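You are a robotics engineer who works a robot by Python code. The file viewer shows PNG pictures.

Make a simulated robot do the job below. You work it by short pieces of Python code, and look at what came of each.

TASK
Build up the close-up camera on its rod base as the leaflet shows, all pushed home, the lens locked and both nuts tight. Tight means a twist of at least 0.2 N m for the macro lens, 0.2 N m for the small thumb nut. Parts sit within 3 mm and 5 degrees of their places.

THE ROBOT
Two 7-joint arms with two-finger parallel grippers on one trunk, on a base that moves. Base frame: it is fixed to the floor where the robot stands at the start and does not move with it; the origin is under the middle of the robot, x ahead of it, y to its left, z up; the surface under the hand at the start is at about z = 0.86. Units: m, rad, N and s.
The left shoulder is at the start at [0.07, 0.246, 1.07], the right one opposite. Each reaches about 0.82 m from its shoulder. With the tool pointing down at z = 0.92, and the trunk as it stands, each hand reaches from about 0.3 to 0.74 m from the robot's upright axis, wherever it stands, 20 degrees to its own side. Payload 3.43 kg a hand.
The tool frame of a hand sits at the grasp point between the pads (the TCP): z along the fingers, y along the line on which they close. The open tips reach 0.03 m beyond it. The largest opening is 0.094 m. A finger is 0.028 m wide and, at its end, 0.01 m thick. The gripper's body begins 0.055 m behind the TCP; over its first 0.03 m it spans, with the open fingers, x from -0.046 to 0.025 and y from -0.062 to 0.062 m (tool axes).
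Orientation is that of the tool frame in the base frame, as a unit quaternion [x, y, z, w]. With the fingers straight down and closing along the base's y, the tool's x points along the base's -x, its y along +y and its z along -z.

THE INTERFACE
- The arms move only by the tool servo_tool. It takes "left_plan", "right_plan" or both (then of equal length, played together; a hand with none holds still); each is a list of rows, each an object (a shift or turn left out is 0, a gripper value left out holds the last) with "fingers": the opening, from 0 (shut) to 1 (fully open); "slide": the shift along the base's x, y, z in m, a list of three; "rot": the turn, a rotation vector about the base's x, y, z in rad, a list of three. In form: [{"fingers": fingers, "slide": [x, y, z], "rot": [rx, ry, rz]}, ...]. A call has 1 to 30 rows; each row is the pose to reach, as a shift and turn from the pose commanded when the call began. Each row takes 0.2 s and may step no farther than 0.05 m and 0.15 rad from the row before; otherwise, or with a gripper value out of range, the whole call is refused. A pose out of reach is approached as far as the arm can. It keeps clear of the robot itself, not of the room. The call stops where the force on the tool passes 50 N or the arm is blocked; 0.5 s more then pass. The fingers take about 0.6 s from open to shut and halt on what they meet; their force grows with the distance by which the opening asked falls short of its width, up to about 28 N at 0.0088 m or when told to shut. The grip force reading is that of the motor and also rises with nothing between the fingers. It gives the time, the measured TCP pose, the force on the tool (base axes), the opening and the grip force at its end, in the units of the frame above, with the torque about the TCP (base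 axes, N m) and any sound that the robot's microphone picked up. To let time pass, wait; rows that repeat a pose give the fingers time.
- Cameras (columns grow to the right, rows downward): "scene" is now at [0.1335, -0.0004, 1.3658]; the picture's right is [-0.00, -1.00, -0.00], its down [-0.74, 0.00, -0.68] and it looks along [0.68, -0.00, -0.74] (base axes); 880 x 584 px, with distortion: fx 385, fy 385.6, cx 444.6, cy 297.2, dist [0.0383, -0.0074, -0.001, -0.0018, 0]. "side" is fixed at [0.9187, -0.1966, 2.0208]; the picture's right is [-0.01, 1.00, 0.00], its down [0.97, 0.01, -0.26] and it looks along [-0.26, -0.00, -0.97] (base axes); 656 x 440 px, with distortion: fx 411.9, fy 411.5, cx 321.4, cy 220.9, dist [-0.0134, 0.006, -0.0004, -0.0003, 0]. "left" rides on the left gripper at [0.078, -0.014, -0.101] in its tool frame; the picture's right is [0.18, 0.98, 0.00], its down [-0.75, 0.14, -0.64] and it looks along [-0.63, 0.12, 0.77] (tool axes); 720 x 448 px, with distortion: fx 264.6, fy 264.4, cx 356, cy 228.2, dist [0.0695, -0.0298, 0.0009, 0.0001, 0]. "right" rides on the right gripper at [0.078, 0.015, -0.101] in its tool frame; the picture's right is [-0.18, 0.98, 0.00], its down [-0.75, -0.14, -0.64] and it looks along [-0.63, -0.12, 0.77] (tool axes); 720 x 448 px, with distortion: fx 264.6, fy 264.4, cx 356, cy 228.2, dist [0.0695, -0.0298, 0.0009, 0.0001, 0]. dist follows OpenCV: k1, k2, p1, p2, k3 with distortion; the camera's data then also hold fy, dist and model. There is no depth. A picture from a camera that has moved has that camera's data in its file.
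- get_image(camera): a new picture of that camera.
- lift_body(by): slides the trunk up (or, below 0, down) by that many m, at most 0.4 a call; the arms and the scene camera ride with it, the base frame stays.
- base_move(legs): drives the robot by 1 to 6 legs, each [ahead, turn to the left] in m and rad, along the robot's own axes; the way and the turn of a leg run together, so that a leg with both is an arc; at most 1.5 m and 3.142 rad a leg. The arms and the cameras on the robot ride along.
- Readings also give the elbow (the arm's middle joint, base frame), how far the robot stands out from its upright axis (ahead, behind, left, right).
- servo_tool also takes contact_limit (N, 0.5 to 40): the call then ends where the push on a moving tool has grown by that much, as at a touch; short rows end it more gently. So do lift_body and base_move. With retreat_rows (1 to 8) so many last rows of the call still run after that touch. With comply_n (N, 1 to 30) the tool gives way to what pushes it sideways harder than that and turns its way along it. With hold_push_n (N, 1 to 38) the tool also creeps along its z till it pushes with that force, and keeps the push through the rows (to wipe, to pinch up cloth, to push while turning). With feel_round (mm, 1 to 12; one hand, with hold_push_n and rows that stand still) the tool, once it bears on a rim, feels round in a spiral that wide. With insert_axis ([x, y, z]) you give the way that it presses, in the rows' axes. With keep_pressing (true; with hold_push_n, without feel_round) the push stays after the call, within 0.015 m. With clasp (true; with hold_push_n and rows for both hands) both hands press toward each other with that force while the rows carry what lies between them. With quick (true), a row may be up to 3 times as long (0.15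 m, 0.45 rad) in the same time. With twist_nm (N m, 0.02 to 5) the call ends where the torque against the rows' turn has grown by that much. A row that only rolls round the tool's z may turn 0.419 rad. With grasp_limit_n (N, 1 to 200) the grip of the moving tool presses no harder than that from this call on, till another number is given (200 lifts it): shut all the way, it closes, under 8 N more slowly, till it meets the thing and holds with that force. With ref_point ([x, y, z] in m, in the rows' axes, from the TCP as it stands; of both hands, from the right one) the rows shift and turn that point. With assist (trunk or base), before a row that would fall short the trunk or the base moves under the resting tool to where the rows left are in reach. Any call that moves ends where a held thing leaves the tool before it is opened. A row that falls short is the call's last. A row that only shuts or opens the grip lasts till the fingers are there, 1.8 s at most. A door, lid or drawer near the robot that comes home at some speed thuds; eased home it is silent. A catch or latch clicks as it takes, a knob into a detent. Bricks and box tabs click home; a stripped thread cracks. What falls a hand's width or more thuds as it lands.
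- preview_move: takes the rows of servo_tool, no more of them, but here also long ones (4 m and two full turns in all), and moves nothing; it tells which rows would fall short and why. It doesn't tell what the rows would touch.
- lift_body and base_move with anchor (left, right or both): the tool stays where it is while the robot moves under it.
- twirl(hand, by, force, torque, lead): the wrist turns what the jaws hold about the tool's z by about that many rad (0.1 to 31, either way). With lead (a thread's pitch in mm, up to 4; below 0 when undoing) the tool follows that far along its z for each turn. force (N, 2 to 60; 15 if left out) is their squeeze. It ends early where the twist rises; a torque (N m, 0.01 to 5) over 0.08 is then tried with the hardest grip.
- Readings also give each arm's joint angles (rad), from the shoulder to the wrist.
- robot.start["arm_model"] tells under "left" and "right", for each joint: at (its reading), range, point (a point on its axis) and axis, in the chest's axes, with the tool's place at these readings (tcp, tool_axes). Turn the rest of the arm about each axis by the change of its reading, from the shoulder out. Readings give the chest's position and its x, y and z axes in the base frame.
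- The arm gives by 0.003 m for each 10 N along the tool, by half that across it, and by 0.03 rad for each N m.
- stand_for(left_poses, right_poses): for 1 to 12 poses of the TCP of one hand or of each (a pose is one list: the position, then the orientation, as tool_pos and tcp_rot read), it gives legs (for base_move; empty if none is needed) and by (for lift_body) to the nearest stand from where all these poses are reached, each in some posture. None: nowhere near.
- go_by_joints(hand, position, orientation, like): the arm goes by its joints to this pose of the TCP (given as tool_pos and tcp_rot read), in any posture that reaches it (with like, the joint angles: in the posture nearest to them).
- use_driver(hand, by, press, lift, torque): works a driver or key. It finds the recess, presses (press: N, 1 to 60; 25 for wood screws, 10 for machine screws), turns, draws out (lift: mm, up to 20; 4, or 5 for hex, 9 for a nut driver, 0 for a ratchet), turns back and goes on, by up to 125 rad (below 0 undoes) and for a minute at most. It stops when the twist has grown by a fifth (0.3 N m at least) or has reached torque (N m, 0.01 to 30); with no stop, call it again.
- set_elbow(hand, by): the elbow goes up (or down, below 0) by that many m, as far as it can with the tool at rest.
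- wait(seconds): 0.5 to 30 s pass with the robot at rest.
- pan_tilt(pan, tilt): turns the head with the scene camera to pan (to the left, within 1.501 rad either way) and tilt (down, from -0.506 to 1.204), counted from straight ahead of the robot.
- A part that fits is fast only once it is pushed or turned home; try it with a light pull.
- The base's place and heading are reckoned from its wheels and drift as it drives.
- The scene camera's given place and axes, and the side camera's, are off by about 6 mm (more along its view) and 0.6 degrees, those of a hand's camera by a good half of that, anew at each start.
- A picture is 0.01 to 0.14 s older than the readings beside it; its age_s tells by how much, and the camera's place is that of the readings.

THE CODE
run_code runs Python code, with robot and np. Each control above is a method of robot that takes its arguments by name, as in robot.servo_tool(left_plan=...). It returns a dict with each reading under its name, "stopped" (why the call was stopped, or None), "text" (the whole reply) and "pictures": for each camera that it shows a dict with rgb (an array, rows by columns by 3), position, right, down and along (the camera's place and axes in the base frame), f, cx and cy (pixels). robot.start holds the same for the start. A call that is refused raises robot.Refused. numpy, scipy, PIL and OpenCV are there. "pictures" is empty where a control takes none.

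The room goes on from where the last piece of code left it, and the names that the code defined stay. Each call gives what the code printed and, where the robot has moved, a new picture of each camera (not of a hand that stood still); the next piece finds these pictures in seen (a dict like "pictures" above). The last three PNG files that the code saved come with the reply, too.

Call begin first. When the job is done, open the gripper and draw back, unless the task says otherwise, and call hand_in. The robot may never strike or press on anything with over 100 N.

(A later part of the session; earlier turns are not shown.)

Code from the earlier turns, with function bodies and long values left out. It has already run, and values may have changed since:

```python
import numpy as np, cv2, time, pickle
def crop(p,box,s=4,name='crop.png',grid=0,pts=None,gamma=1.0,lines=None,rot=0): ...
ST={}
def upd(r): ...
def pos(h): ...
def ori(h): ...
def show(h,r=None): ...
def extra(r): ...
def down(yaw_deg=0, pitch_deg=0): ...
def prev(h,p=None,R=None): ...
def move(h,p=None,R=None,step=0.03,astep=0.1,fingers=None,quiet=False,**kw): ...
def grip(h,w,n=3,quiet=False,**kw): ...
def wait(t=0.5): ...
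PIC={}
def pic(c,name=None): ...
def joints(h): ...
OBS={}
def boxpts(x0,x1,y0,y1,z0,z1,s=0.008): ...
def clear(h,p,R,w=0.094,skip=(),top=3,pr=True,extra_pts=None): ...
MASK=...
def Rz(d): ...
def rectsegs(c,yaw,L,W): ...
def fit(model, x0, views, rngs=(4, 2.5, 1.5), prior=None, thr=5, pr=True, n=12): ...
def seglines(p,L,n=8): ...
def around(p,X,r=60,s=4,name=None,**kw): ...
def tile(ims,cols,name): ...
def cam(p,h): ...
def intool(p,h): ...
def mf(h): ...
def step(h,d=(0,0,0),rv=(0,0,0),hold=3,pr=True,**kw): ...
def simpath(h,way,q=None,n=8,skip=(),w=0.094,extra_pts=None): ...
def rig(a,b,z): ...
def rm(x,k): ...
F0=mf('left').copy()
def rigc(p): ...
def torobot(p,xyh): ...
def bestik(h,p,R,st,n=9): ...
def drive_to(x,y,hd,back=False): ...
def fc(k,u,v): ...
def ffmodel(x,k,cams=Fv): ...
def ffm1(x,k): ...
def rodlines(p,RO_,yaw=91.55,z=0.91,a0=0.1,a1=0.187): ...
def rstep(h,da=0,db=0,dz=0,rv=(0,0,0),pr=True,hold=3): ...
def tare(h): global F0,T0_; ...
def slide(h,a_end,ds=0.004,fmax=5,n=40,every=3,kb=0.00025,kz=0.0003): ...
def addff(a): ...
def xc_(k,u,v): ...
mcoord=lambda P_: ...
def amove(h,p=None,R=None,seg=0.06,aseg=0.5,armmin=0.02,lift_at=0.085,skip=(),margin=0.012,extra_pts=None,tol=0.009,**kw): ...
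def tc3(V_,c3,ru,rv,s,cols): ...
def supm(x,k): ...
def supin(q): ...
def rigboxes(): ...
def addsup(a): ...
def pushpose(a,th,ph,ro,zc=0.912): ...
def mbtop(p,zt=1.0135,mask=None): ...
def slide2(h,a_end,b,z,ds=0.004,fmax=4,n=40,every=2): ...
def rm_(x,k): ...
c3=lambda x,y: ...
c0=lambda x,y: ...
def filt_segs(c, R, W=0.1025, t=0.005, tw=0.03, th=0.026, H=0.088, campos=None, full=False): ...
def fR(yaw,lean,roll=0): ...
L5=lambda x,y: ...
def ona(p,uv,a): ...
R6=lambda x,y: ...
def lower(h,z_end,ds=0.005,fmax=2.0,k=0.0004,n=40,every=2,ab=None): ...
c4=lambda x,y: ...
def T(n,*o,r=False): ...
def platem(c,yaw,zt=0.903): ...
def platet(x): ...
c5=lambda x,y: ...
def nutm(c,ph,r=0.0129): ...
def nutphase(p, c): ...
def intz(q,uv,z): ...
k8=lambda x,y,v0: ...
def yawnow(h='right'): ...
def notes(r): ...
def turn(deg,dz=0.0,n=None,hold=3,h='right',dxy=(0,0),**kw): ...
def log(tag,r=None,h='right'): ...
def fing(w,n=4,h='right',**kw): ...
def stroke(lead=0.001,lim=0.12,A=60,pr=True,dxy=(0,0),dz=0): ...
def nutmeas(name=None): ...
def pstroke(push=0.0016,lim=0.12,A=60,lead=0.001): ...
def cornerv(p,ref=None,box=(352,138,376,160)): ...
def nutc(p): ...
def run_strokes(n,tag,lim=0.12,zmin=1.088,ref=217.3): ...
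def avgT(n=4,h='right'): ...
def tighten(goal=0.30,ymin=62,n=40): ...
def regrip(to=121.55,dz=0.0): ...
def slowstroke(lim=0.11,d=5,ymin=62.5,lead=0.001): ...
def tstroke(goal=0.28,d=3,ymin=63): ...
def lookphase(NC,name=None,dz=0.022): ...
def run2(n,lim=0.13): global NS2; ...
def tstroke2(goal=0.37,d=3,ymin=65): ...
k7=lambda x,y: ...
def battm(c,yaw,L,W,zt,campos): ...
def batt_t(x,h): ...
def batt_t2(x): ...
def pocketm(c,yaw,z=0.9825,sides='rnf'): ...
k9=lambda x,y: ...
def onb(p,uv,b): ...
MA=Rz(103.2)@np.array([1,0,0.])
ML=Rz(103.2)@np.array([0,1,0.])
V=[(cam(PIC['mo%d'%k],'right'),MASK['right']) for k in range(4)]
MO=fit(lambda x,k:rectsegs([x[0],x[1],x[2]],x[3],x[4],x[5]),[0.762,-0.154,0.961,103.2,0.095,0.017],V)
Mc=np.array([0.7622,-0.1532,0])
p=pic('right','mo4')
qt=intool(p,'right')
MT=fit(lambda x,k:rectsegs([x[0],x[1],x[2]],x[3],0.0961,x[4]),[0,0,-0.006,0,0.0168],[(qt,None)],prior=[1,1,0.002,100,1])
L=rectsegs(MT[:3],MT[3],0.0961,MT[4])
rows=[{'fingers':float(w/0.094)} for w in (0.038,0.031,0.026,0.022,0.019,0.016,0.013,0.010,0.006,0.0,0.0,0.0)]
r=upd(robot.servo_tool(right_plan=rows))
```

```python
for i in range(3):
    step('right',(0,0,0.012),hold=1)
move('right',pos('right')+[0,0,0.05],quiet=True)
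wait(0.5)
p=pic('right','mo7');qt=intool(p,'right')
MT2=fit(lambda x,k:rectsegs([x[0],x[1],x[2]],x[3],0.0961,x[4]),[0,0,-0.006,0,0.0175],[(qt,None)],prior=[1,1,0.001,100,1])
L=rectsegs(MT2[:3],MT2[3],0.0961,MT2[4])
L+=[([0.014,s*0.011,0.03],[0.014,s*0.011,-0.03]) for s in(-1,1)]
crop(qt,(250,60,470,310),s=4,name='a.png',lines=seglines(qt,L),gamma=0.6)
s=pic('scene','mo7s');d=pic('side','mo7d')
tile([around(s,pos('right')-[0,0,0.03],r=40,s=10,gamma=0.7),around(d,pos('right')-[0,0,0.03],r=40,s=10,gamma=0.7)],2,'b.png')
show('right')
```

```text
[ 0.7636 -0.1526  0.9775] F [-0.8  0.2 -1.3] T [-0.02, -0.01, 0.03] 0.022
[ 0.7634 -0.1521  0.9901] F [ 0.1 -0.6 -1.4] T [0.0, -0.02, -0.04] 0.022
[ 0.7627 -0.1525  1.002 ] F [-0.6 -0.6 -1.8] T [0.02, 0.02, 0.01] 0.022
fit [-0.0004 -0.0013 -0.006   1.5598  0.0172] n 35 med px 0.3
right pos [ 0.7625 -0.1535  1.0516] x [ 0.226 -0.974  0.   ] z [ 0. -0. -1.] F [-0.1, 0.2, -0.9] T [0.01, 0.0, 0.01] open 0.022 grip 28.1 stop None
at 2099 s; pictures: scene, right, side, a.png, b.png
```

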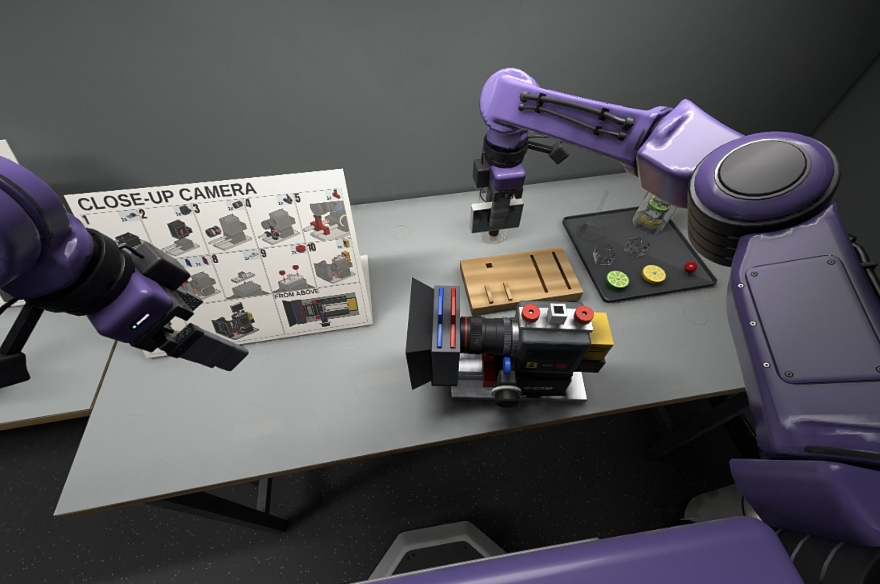

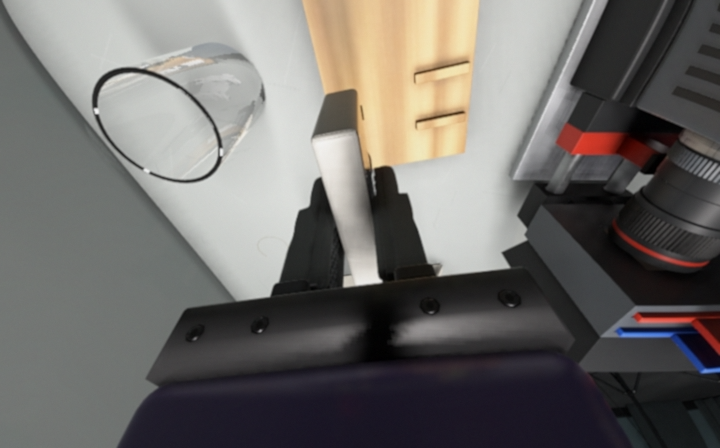

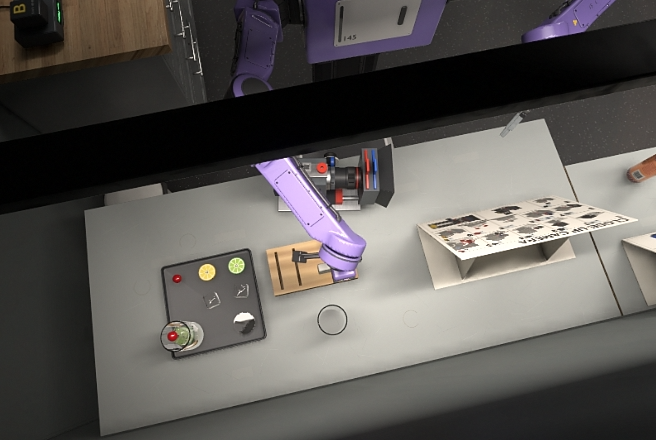

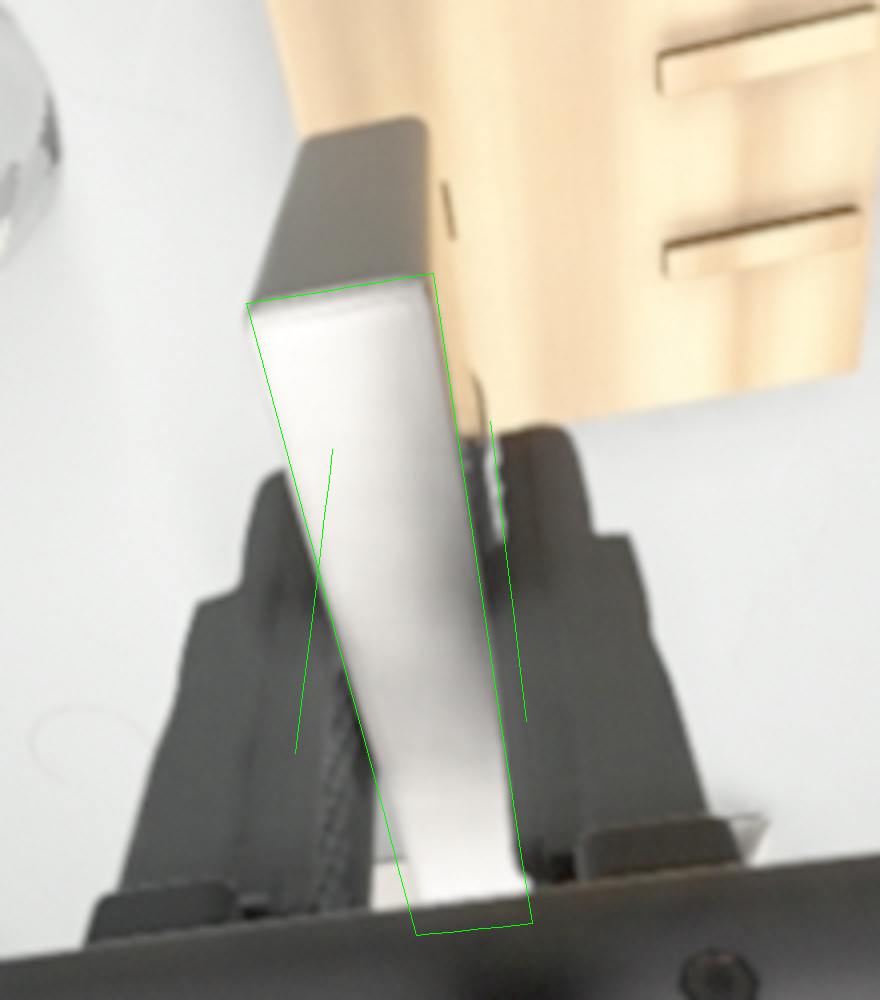

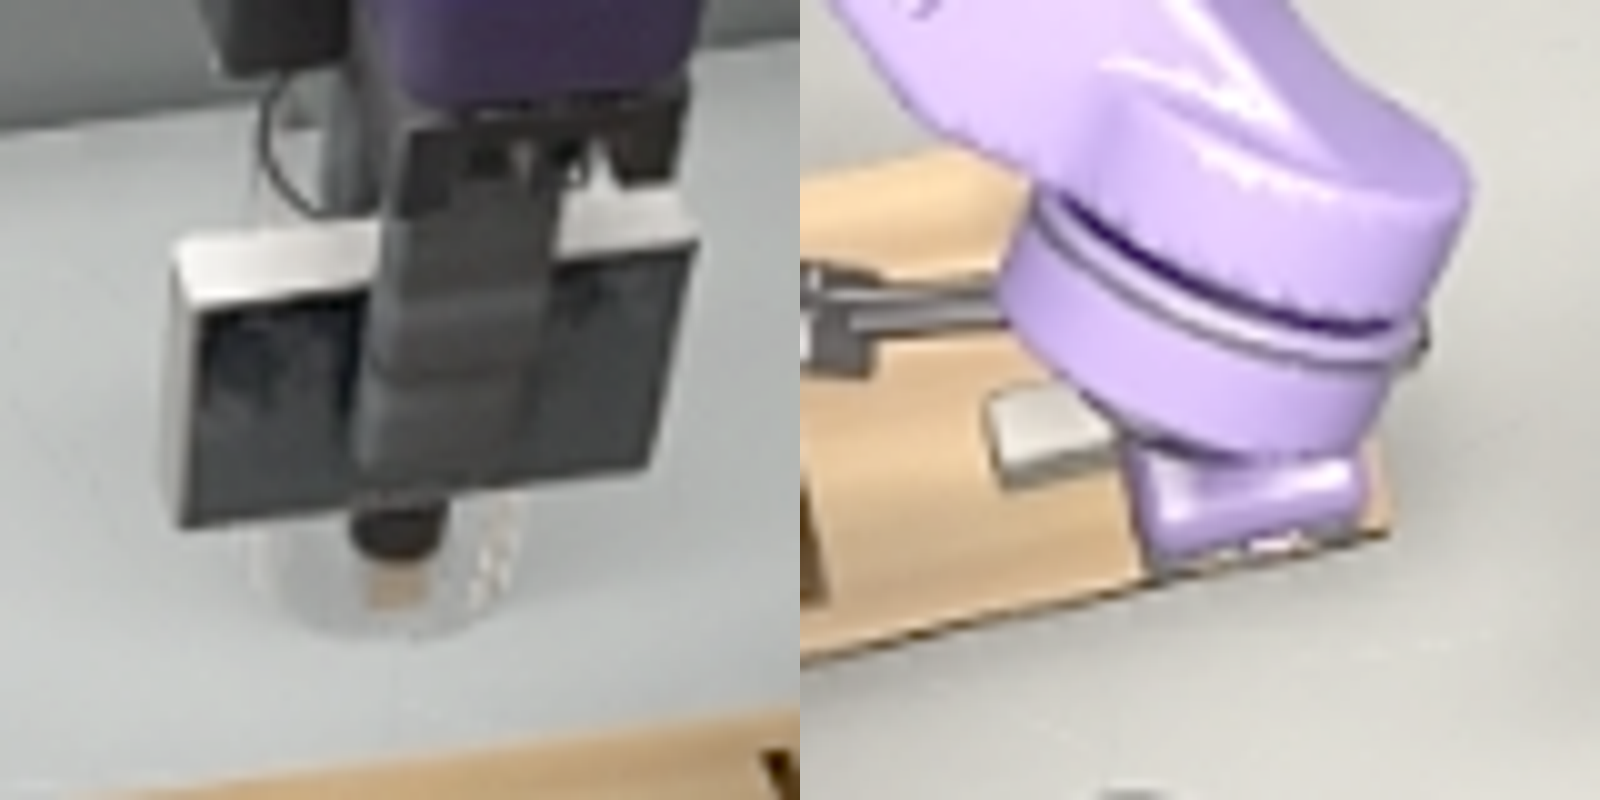

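```python
del OBS['monitor']
HP=np.vstack([boxpts(-.048,.048,-.01,.01,-.006,.052),boxpts(-.011,.011,-.011,.011,.052,.095)])
amove('right',np.array([0.7625,-0.1535,1.21]),down(103.2),extra_pts=HP)
amove('right',rig(-0.002,-0.001,1.21),down(90.7),extra_pts=HP)
show('right');show('left');joints('left')
st=(np.array(ST['chest position']),np.array(ST['chest axes']))
for yaw,pit,pp in [(-90,40,(0.515,-0.075,1.17)),(-90,30,(0.515,-0.075,1.17)),(-80,40,(0.49,-0.075,1.17)),(-45,40,(0.42,-0.10,1.15))]:
    R=down(yaw,pit);c=np.array(pp)+R.apply([0.078,-0.014,-0.101])
    d=R.inv().apply(rig(-0.002,0,1.085)-c);d/=np.linalg.norm(d)
    print(yaw,pit,'cam',c.round(3),'uv',356+264.6*(d@[0.18,0.98,0])/(d@[-0.63,0.12,0.77]),228+264.6*(d@[-0.75,0.14,-0.64])/(d@[-0.63,0.12,0.77]))
    clear('left',pp,R);prev('left',pp,R)
```

```text
right pos [ 0.5259 -0.2326  1.2103] x [ 0.014 -1.    -0.001] z [ 0.004  0.001 -1.   ] F [0.0, -0.8, -1.7] T [0.03, 0.02, 0.02] open 0.022 grip 27.0 stop None
left pos [0.4227 0.1974 1.1685] x [-0.742  0.618 -0.259] z [ 0.2   -0.165 -0.966] F [0.3, 0.2, 0.0] T [-0.02, 0.03, -0.01] open 0.0918 grip 0.1 stop None
left [2.468, 1.306, 0.984, 2.327, -0.745, -1.646, 0.567] elbow [0.1241, 0.4382, 1.3178] chest [0.087, -0.0977, 1.2527]
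-90 40 cam [0.501 0.05  1.197] uv 353.52921225661544 175.06235933710087
clear [(0.062, 'finger', 'tabB'), (0.078, 'finger', 'matte'), (0.1128, 'finger', 'lens')]
preview every row is in reach
-90 30 cam [0.501 0.043 1.218] uv 349.2478621331375 202.0290826987698
clear [(0.0612, 'finger', 'tabB'), (0.077, 'finger', 'matte'), (0.1123, 'finger', 'lens')]
preview every row is in reach
-80 40 cam [0.455 0.045 1.197] uv 350.6982309623211 175.79153918802533
clear [(0.057, 'finger', 'tabB'), (0.078, 'finger', 'matte'), (0.1132, 'finger', 'lens')]
preview every row is in reach
-45 40 cam [ 0.322 -0.022  1.177] uv 325.2928430203841 190.4850831456058
clear [(0.0535, 'finger', 'tabB'), (0.058, 'finger', 'matte'), (0.0988, 'finger', 'lens')]
preview every row is in reach
at 2108 s; pictures: scene, right, side
```

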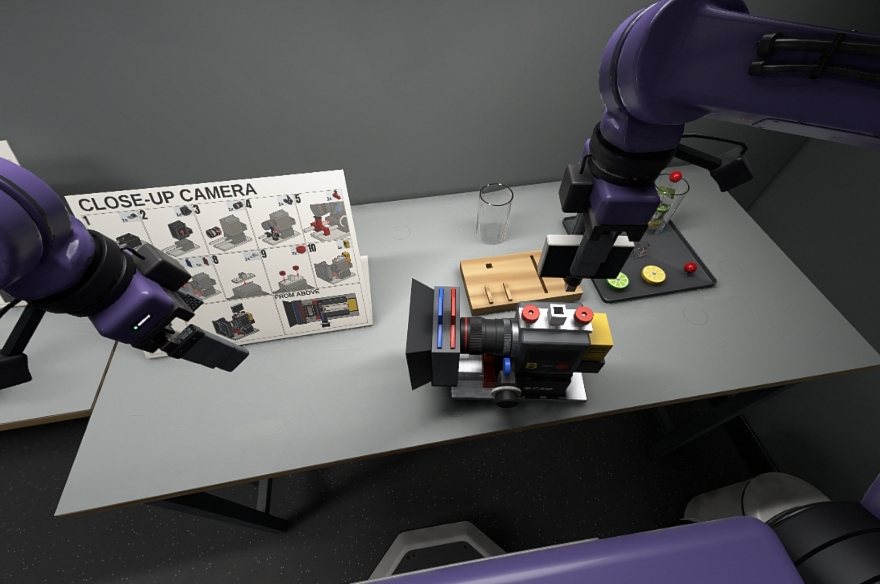

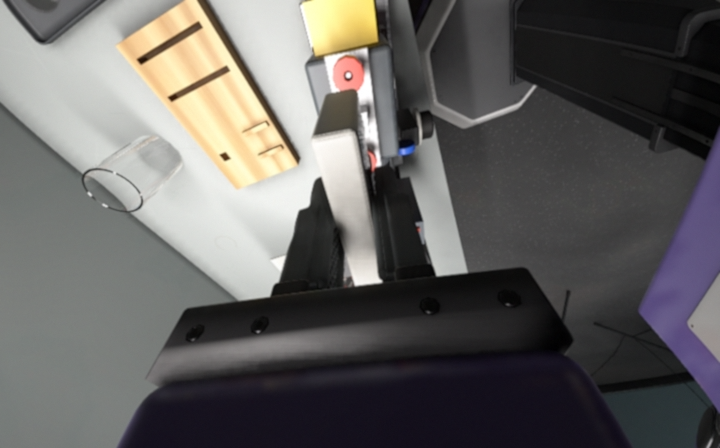

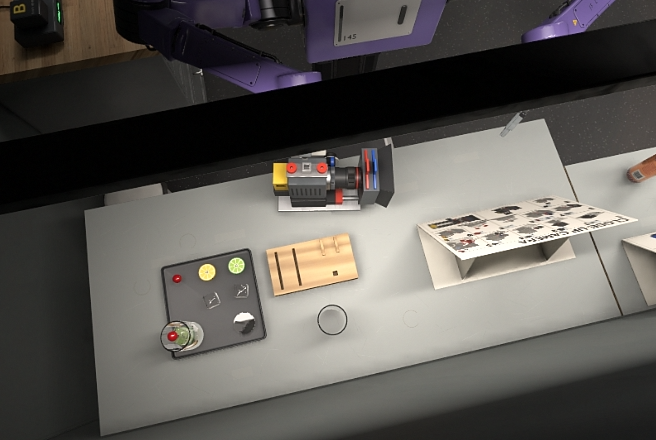

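```python
simpath('left',[(np.array([0.46,0.05,1.22]),down(-88.5,45)),(np.array([0.532,-0.09,1.17]),down(-88.5,45))])
amove('left',np.array([0.42,0.15,1.23]),down(-55,25))
amove('left',np.array([0.46,0.02,1.22]),down(-88.5,45))
amove('left',np.array([0.532,-0.09,1.17]),down(-88.5,45))
wait(0.5)
l=pic('left','mp0');ql=cam(l,'left')
around(ql,pos('right')-[0,0,0.05],r=(70,110),s=5,name='a.png',rot=180,gamma=0.7)
s=pic('scene','mp0s')
around(s,pos('right')-[0,0,0.08],r=60,s=8,gamma=0.7,name='b.png')
```

```text
True [ 2.11  1.02  1.29  2.09 -0.34 -1.2  -0.53] elb [0.21 0.42 1.34] (0.1411, 'finger', 'matte')
True [ 1.96  0.48  1.29  1.78 -0.49 -0.9  -0.54] elb [0.33 0.31 1.35] (0.0637, 'finger', 'tabB')
at 2116 s; pictures: scene, left, side, a.png, b.png
```

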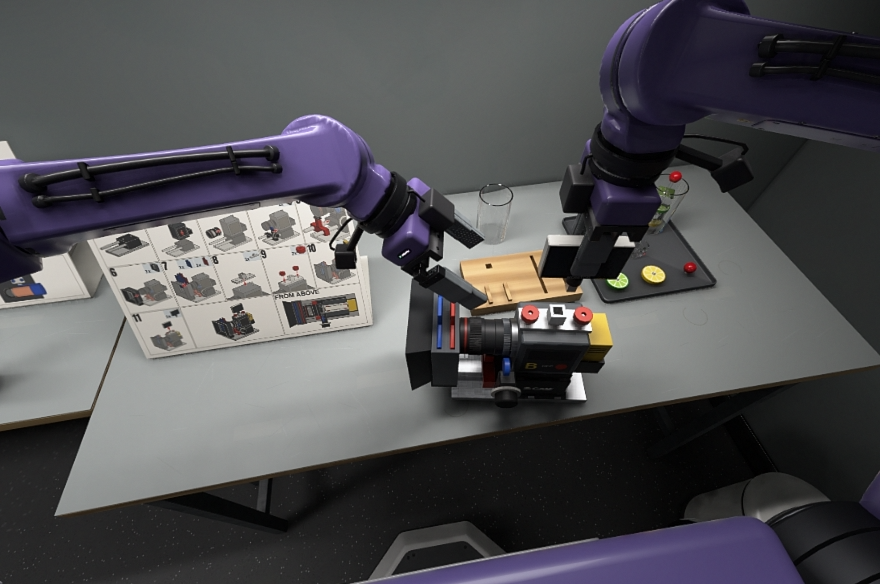

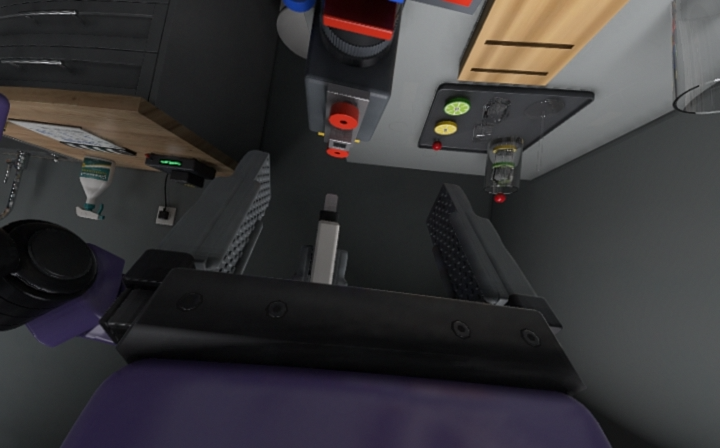

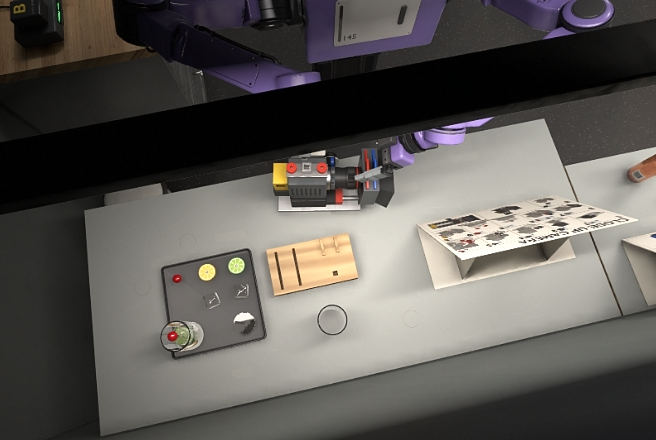

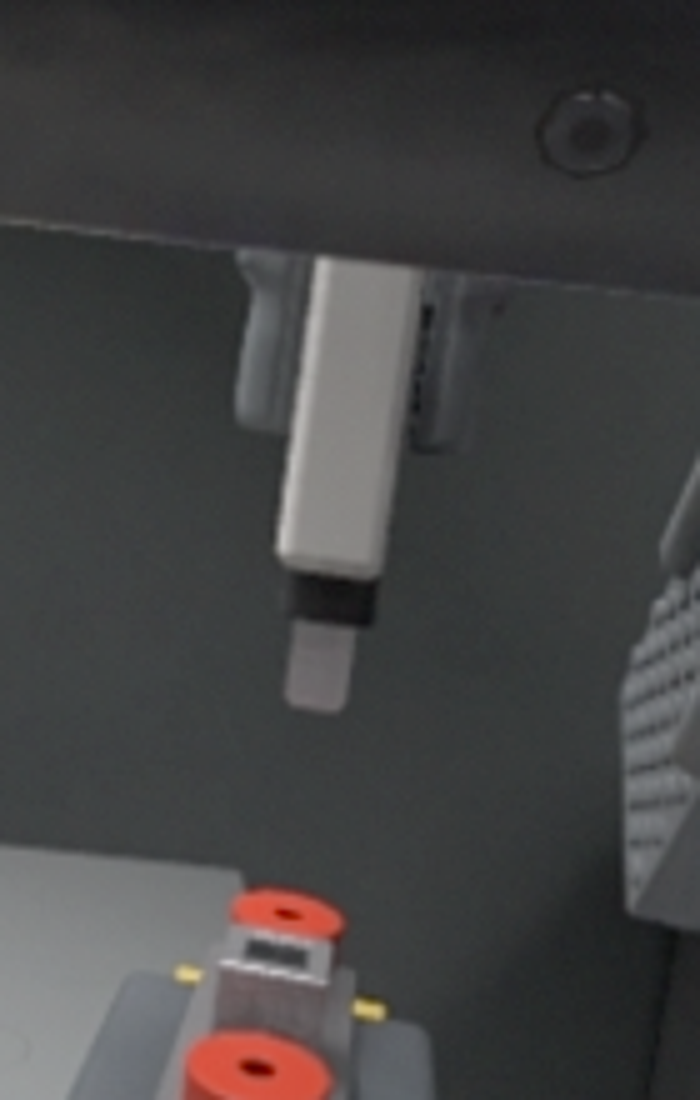

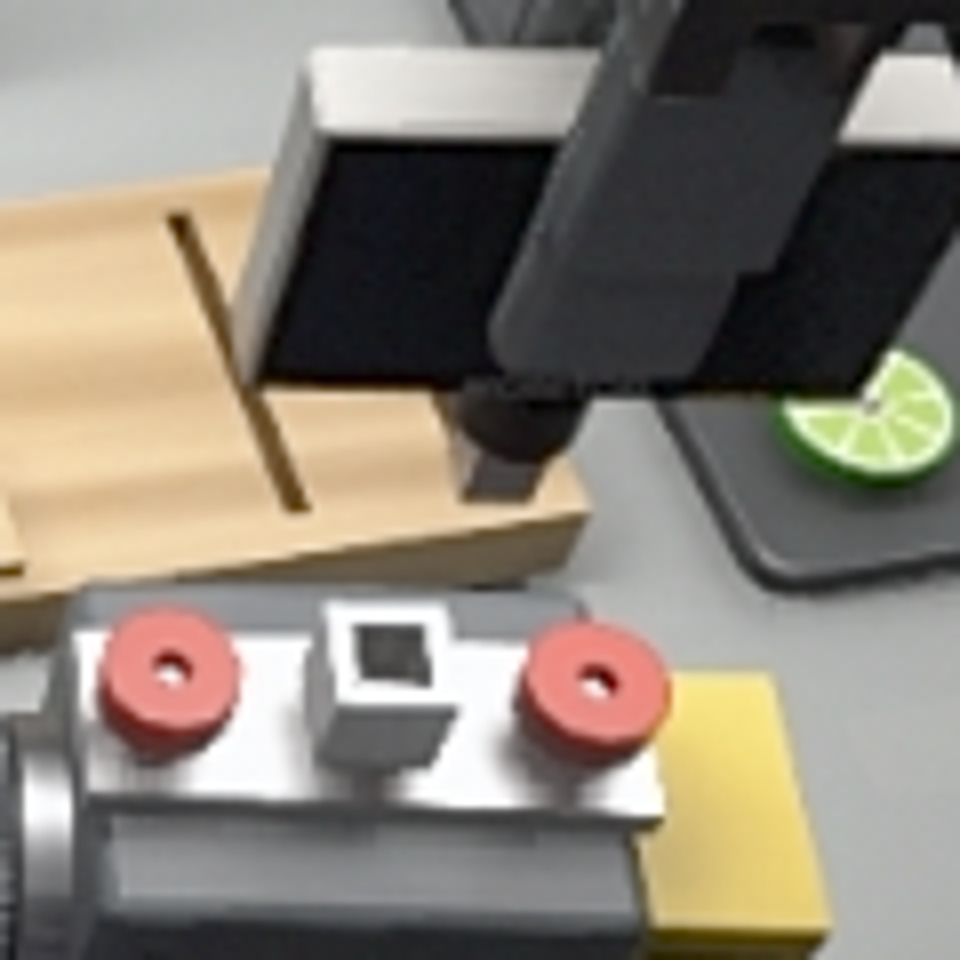

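```python
def sidepics(tag,zc=1.085,r=28,s=14):
    l=pic('left',tag);ql=cam(l,'left');sc=pic('scene',tag+'s')
    X=rig(-0.002,-0.001,zc)
    tile([around(ql,X,r=r,s=s,gamma=0.7,grid=10),around(sc,X,r=r,s=s,gamma=0.7,grid=10)],2,'a.png')
    return ql,sc
move('right',rig(-0.002,-0.001,1.18),down(90.7),step=0.01,quiet=True,contact_limit=3)
wait(0.5);print(rigc(pos('right')),ori('right').as_matrix().round(4))
ql,sc=sidepics('mp1')
around(ql,pos('right')-[0,0,0.03],r=(50,60),s=8,name='b.png',rot=180,gamma=0.6)
```

```text
[ 0.0005 -0.0016  1.1815] [[ 0.0141 -0.9999  0.0042]
 [-0.9999 -0.0141  0.0014]
 [-0.0014 -0.0043 -1.    ]]
at 2119 s; pictures: scene, right, side, a.png, b.png
```

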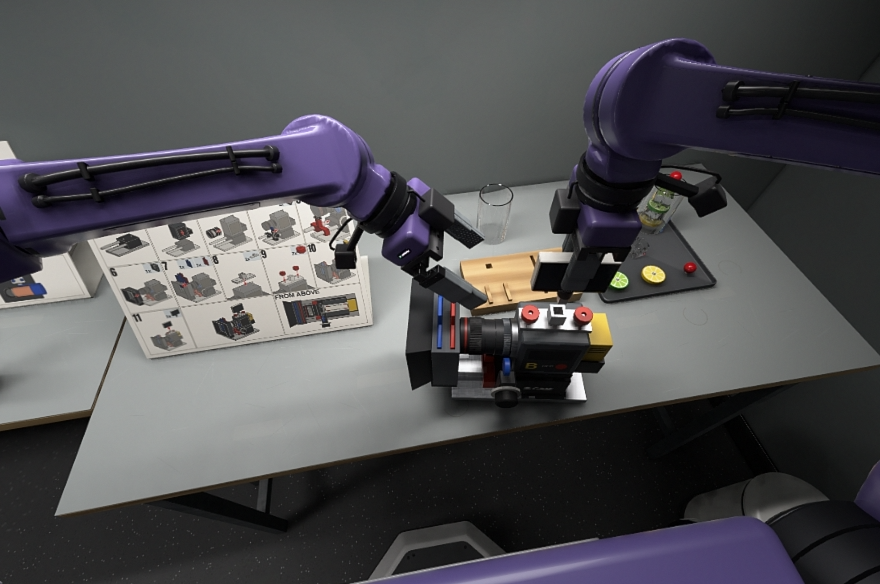

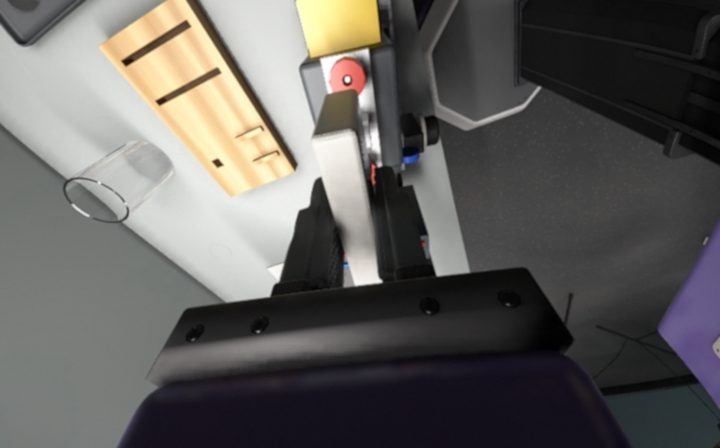

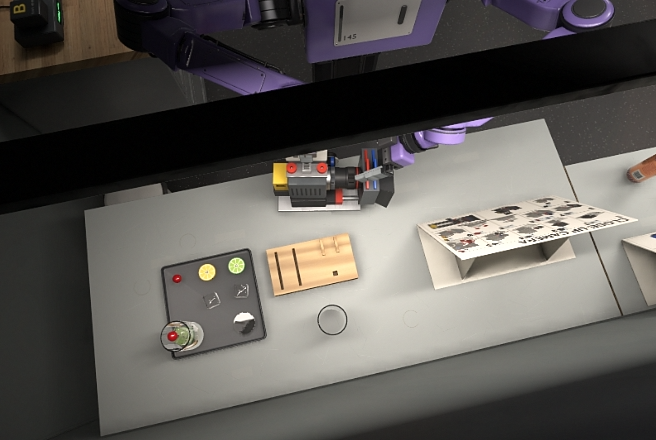

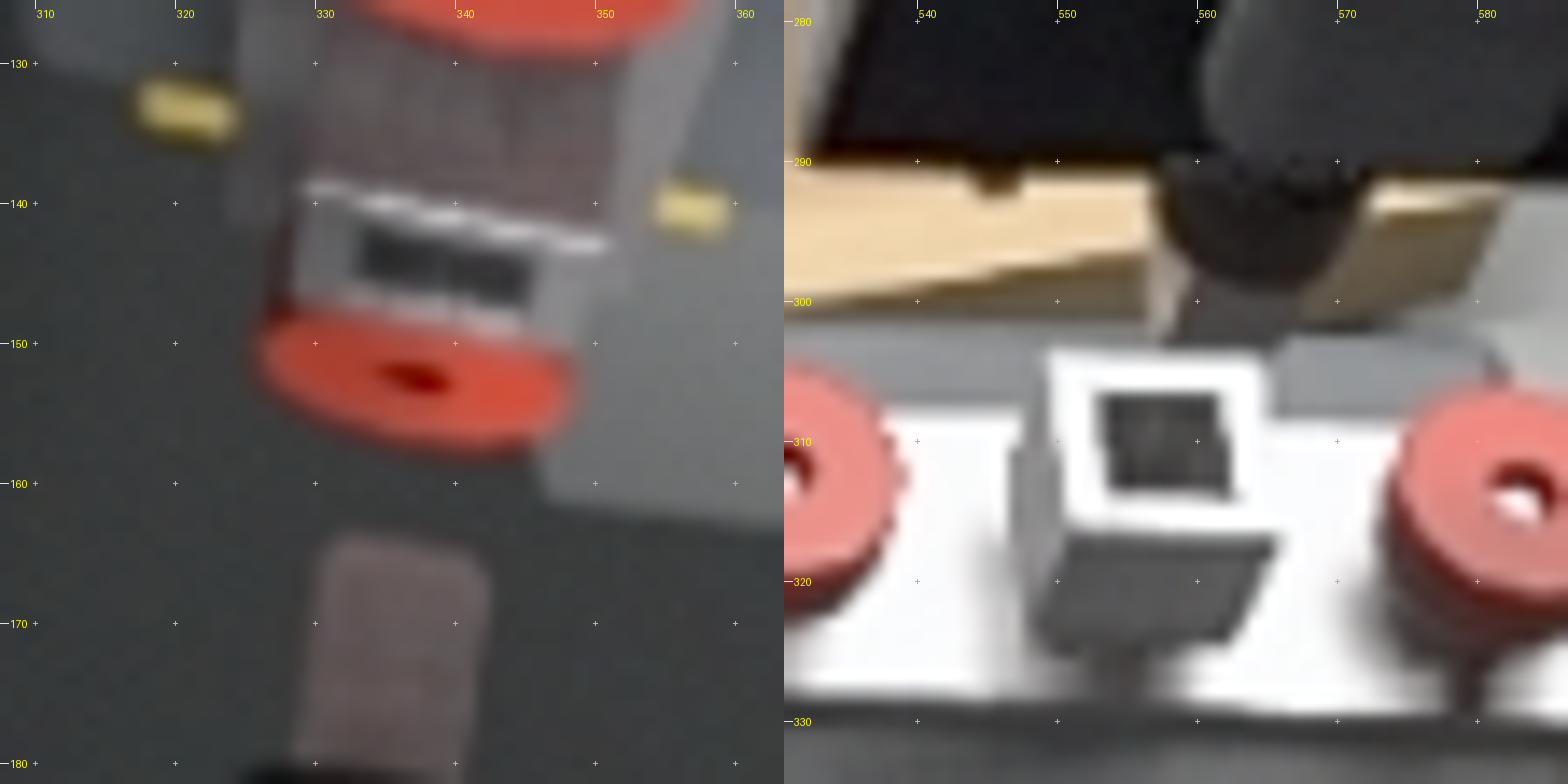

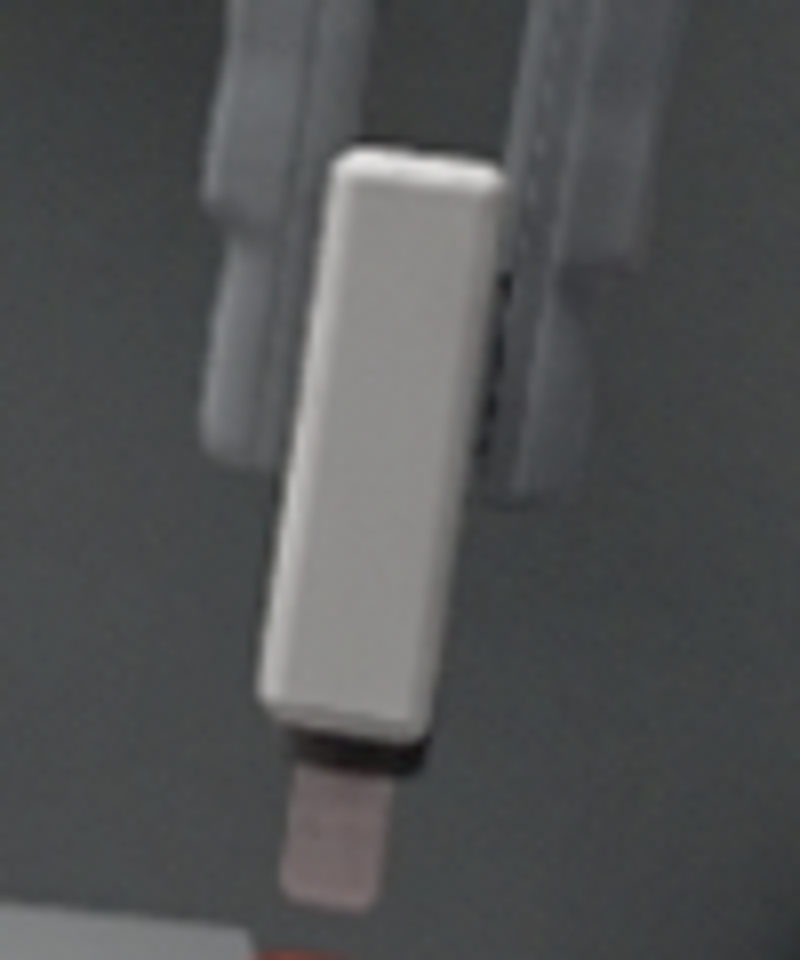

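```python
R_=lambda X:(rigc(X)*1000).round(1)
print('hole L front',[R_(ona(ql,u,0.0045)) for u in((333.2,141.6),(345.6,143.8))])
print('hole L rear',[R_(ona(ql,u,-0.0085)) for u in((332.8,145.5),(345.2,147.6))])
print('outer L front',[R_(ona(ql,u,0.0088)) for u in((329.0,138.5),(351.0,143.0))])
print('peg L',[R_(ona(ql,u,0.005)) for u in((330.4,163.2),(342.9,165.2),(328.6,178),(340.6,179))])
print('hole S near',[R_(onb(sc,u,0.0055)) for u in((553.6,313.7),(562.6,314.2))])
print('hole S far',[R_(onb(sc,u,-0.0075)) for u in((552.8,306.4),(561.6,306.6))])
print('peg S',[R_(onb(sc,u,0.005)) for u in((557.6,303.2),(566,303.4))])
# the monitor's lower front edge for the tilt
print('mon S',[R_(onb(sc,u,0.008)) for u in((533.0,289.6),(586,291.6))])
```

```text
hole L front [array([ 248.3,  513.5, 1075.4]), array([ 235.8,  513.8, 1075.3])]
hole L rear [array([ 248.6,  526.5, 1074.1]), array([ 235.6,  526.8, 1073.9])]
outer L front [array([ 252.5,  509.1, 1074.9]), array([ 230.7,  509.7, 1075.3])]
peg L [array([ 248. ,  513. , 1097.6]), array([ 235.6,  513.3, 1097.4]), array([ 247.6,  513. , 1112.5]), array([ 235.9,  513.3, 1111.5])]
hole S near [array([ 249.7,  512.3, 1078.9]), array([ 250. ,  525.2, 1078. ])]
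hole S far [array([ 236.7,  513.5, 1078.2]), array([ 237. ,  526.1, 1078.1])]
peg S [array([ 249.1,  512. , 1104.4]), array([ 249.5,  523.4, 1104.2])]
mon S [array([ 251.1,  471.7, 1138.4]), array([ 252.9,  540.4, 1135.9])]
at 2119 s; pictures: none, as the robot has not moved
```

```python
R_=lambda X:(np.array(X)*1000).round(1)
print('hole L front',[R_(ona(ql,u,0.0045)) for u in((333.2,141.6),(345.6,143.8))])
print('hole L rear',[R_(ona(ql,u,-0.0085)) for u in((332.8,145.5),(345.2,147.6))])
print('outer L front',[R_(ona(ql,u,0.0088)) for u in((329.0,138.5),(351.0,143.0))])
print('peg L',[R_(ona(ql,u,0.005)) for u in((330.4,163.2),(342.9,165.2),(328.6,178),(340.6,179))])
print('hole S near',[R_(onb(sc,u,0.0055)) for u in((553.6,313.7),(562.6,314.2))])
print('hole S far',[R_(onb(sc,u,-0.0075)) for u in((552.8,306.4),(561.6,306.6))])
print('peg S',[R_(onb(sc,u,0.005)) for u in((557.6,303.2),(566,303.4))])
print('mon S',[R_(onb(sc,u,0.008)) for u in((533.0,289.6),(586,291.6))])
```

```text
hole L front [array([   4.5,    4.1, 1075.4]), array([   4.5,   -8.3, 1075.3])]
hole L rear [array([  -8.5,    4.1, 1074.1]), array([  -8.5,   -8.9, 1073.9])]
outer L front [array([   8.8,    8.4, 1074.9]), array([   8.8,  -13.3, 1075.3])]
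peg L [array([   5. ,    3.8, 1097.6]), array([   5. ,   -8.6, 1097.4]), array([   5. ,    3.5, 1112.5]), array([   5. ,   -8.3, 1111.5])]
hole S near [array([   5.6,    5.5, 1078.9]), array([  -7.3,    5.5, 1078. ])]
hole S far [array([   4.8,   -7.5, 1078.2]), array([  -7.8,   -7.5, 1078.1])]
peg S [array([   6. ,    5. , 1104.4]), array([  -5.5,    5. , 1104.2])]
mon S [array([  46.1,    8. , 1138.4]), array([ -22.5,    8. , 1135.9])]
at 2119 s; pictures: none, as the robot has not moved
```

```python
tare('right')
rstep('right',-0.0013,0.0002,-0.009)
rstep('right',0,0,-0.009)
ql,sc=sidepics('mp2',zc=1.08,r=22,s=18)
print(ori('right').as_matrix().round(4))
```

```text
tare [ 0.14 -0.17 -1.2 ] [ 0.003 -0.03  -0.003]
[  -1.6   -1.2 1172.5] F [ 0.2 -0.1 -0.2] T [ 0.04  0.02 -0.01] 
[  -1.3   -1.4 1163.1] F [ 0.4 -0.2 -0.2] T [ 0.01 -0.02 -0.01] 
[[ 0.0141 -0.9999  0.0042]
 [-0.9999 -0.0141  0.0014]
 [-0.0014 -0.0043 -1.    ]]
at 2124 s; pictures: scene, right, side, a.png
```

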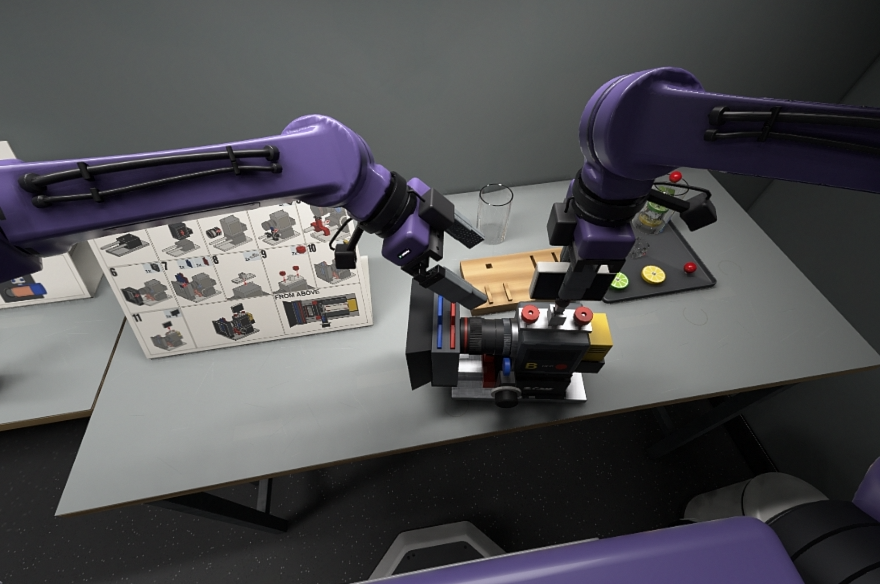

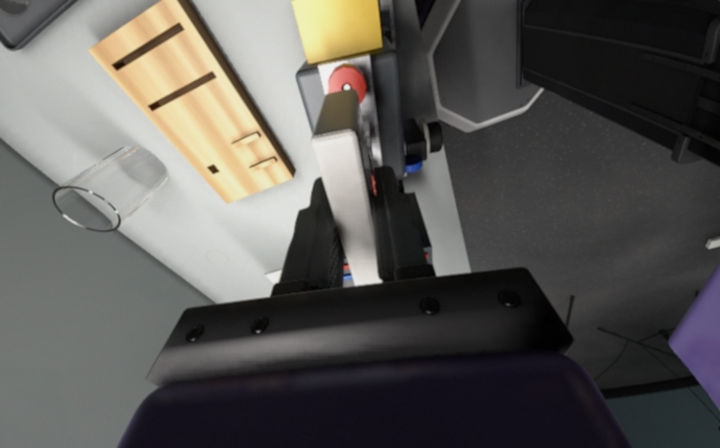

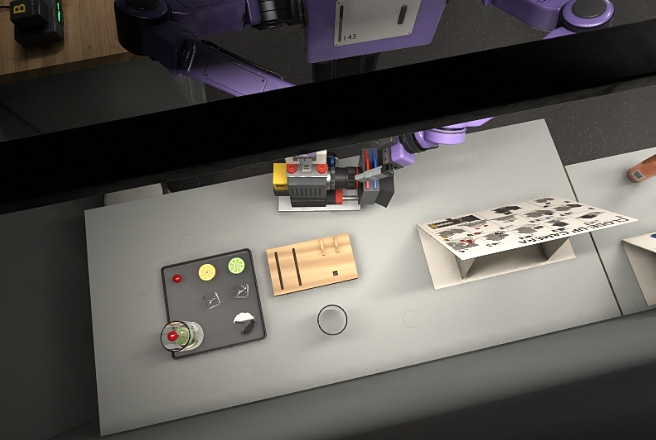

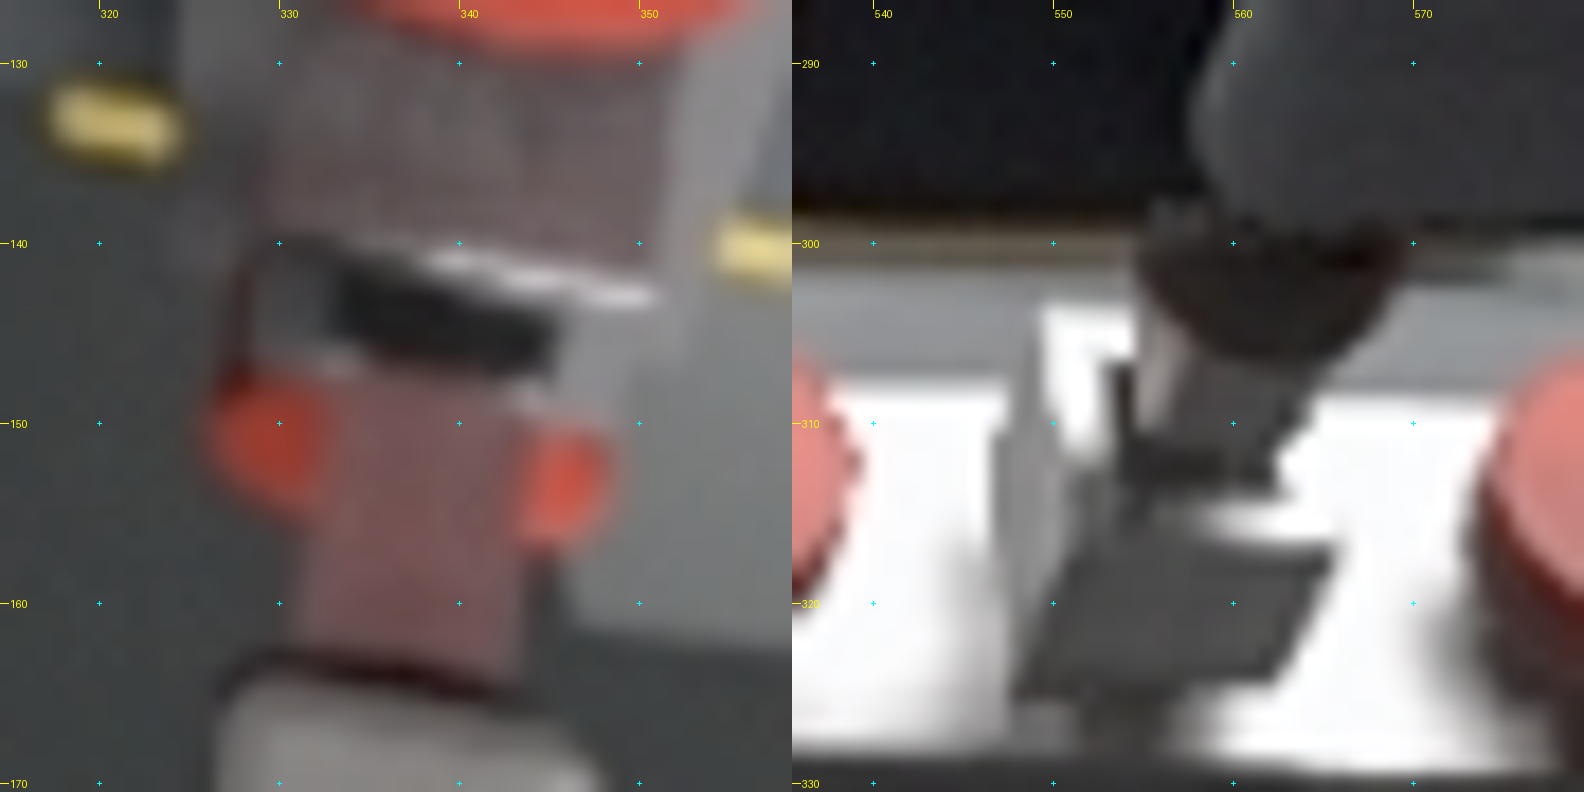

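```python
f,hit=lower('right',1.152,ds=0.001,fmax=3,every=1)
ql,sc=sidepics('mp3',zc=1.08,r=22,s=18)
```

```text
[  -1.4   -1.8 1162.6] F [ 0.3  0.2 -0. ] T [ 0.01 -0.03 -0.01] 
[  -1.3   -2.4 1161. ] F [-0.  -0.2  0. ] T [ 0.04 -0.02  0.01] 
[  -1.8   -1.1 1159.4] F [ 0.4 -0.3 -0.5] T [ 0.04 -0.01  0.01] 
[   0.6   -0.8 1159.1] F [ 0.1  0.1 -0.5] T [ 0.02 -0.02  0.  ] 
[  -0.7   -1.1 1159.2] F [-0.1  0.2  0. ] T [ 0.    0.   -0.02] 
[  -0.8   -2.3 1157.1] F [0.1 0.1 0.1] T [ 0.03  0.02 -0.01] 
[  -2.    -1.7 1155.2] F [ 0.2 -0.5  0.1] T [ 0.06  0.03 -0.02] 
[  -2.2   -1.8 1154.8] F [ 0.3  1.1 -0.6] T [ 0.07  0.01 -0.05] 
[  -0.2   -0.7 1154.8] F [ 0.1 -0.2  0.2] T [0.02 0.02 0.03] 
[  -0.3   -0.8 1154.3] F [-0.7 -0.   0.1] T [ 0.03 -0.01  0.  ] 
[  -1.4   -0.5 1152.6] F [ 0.   0.3 -0.2] T [ 0.01 -0.02  0.03] 
[  -1.5   -1.4 1152.2] F [ 0.1  0.2 -0. ] T [ 0.01 -0.02  0.02]
at 2132 s; pictures: scene, right, side, a.png
```

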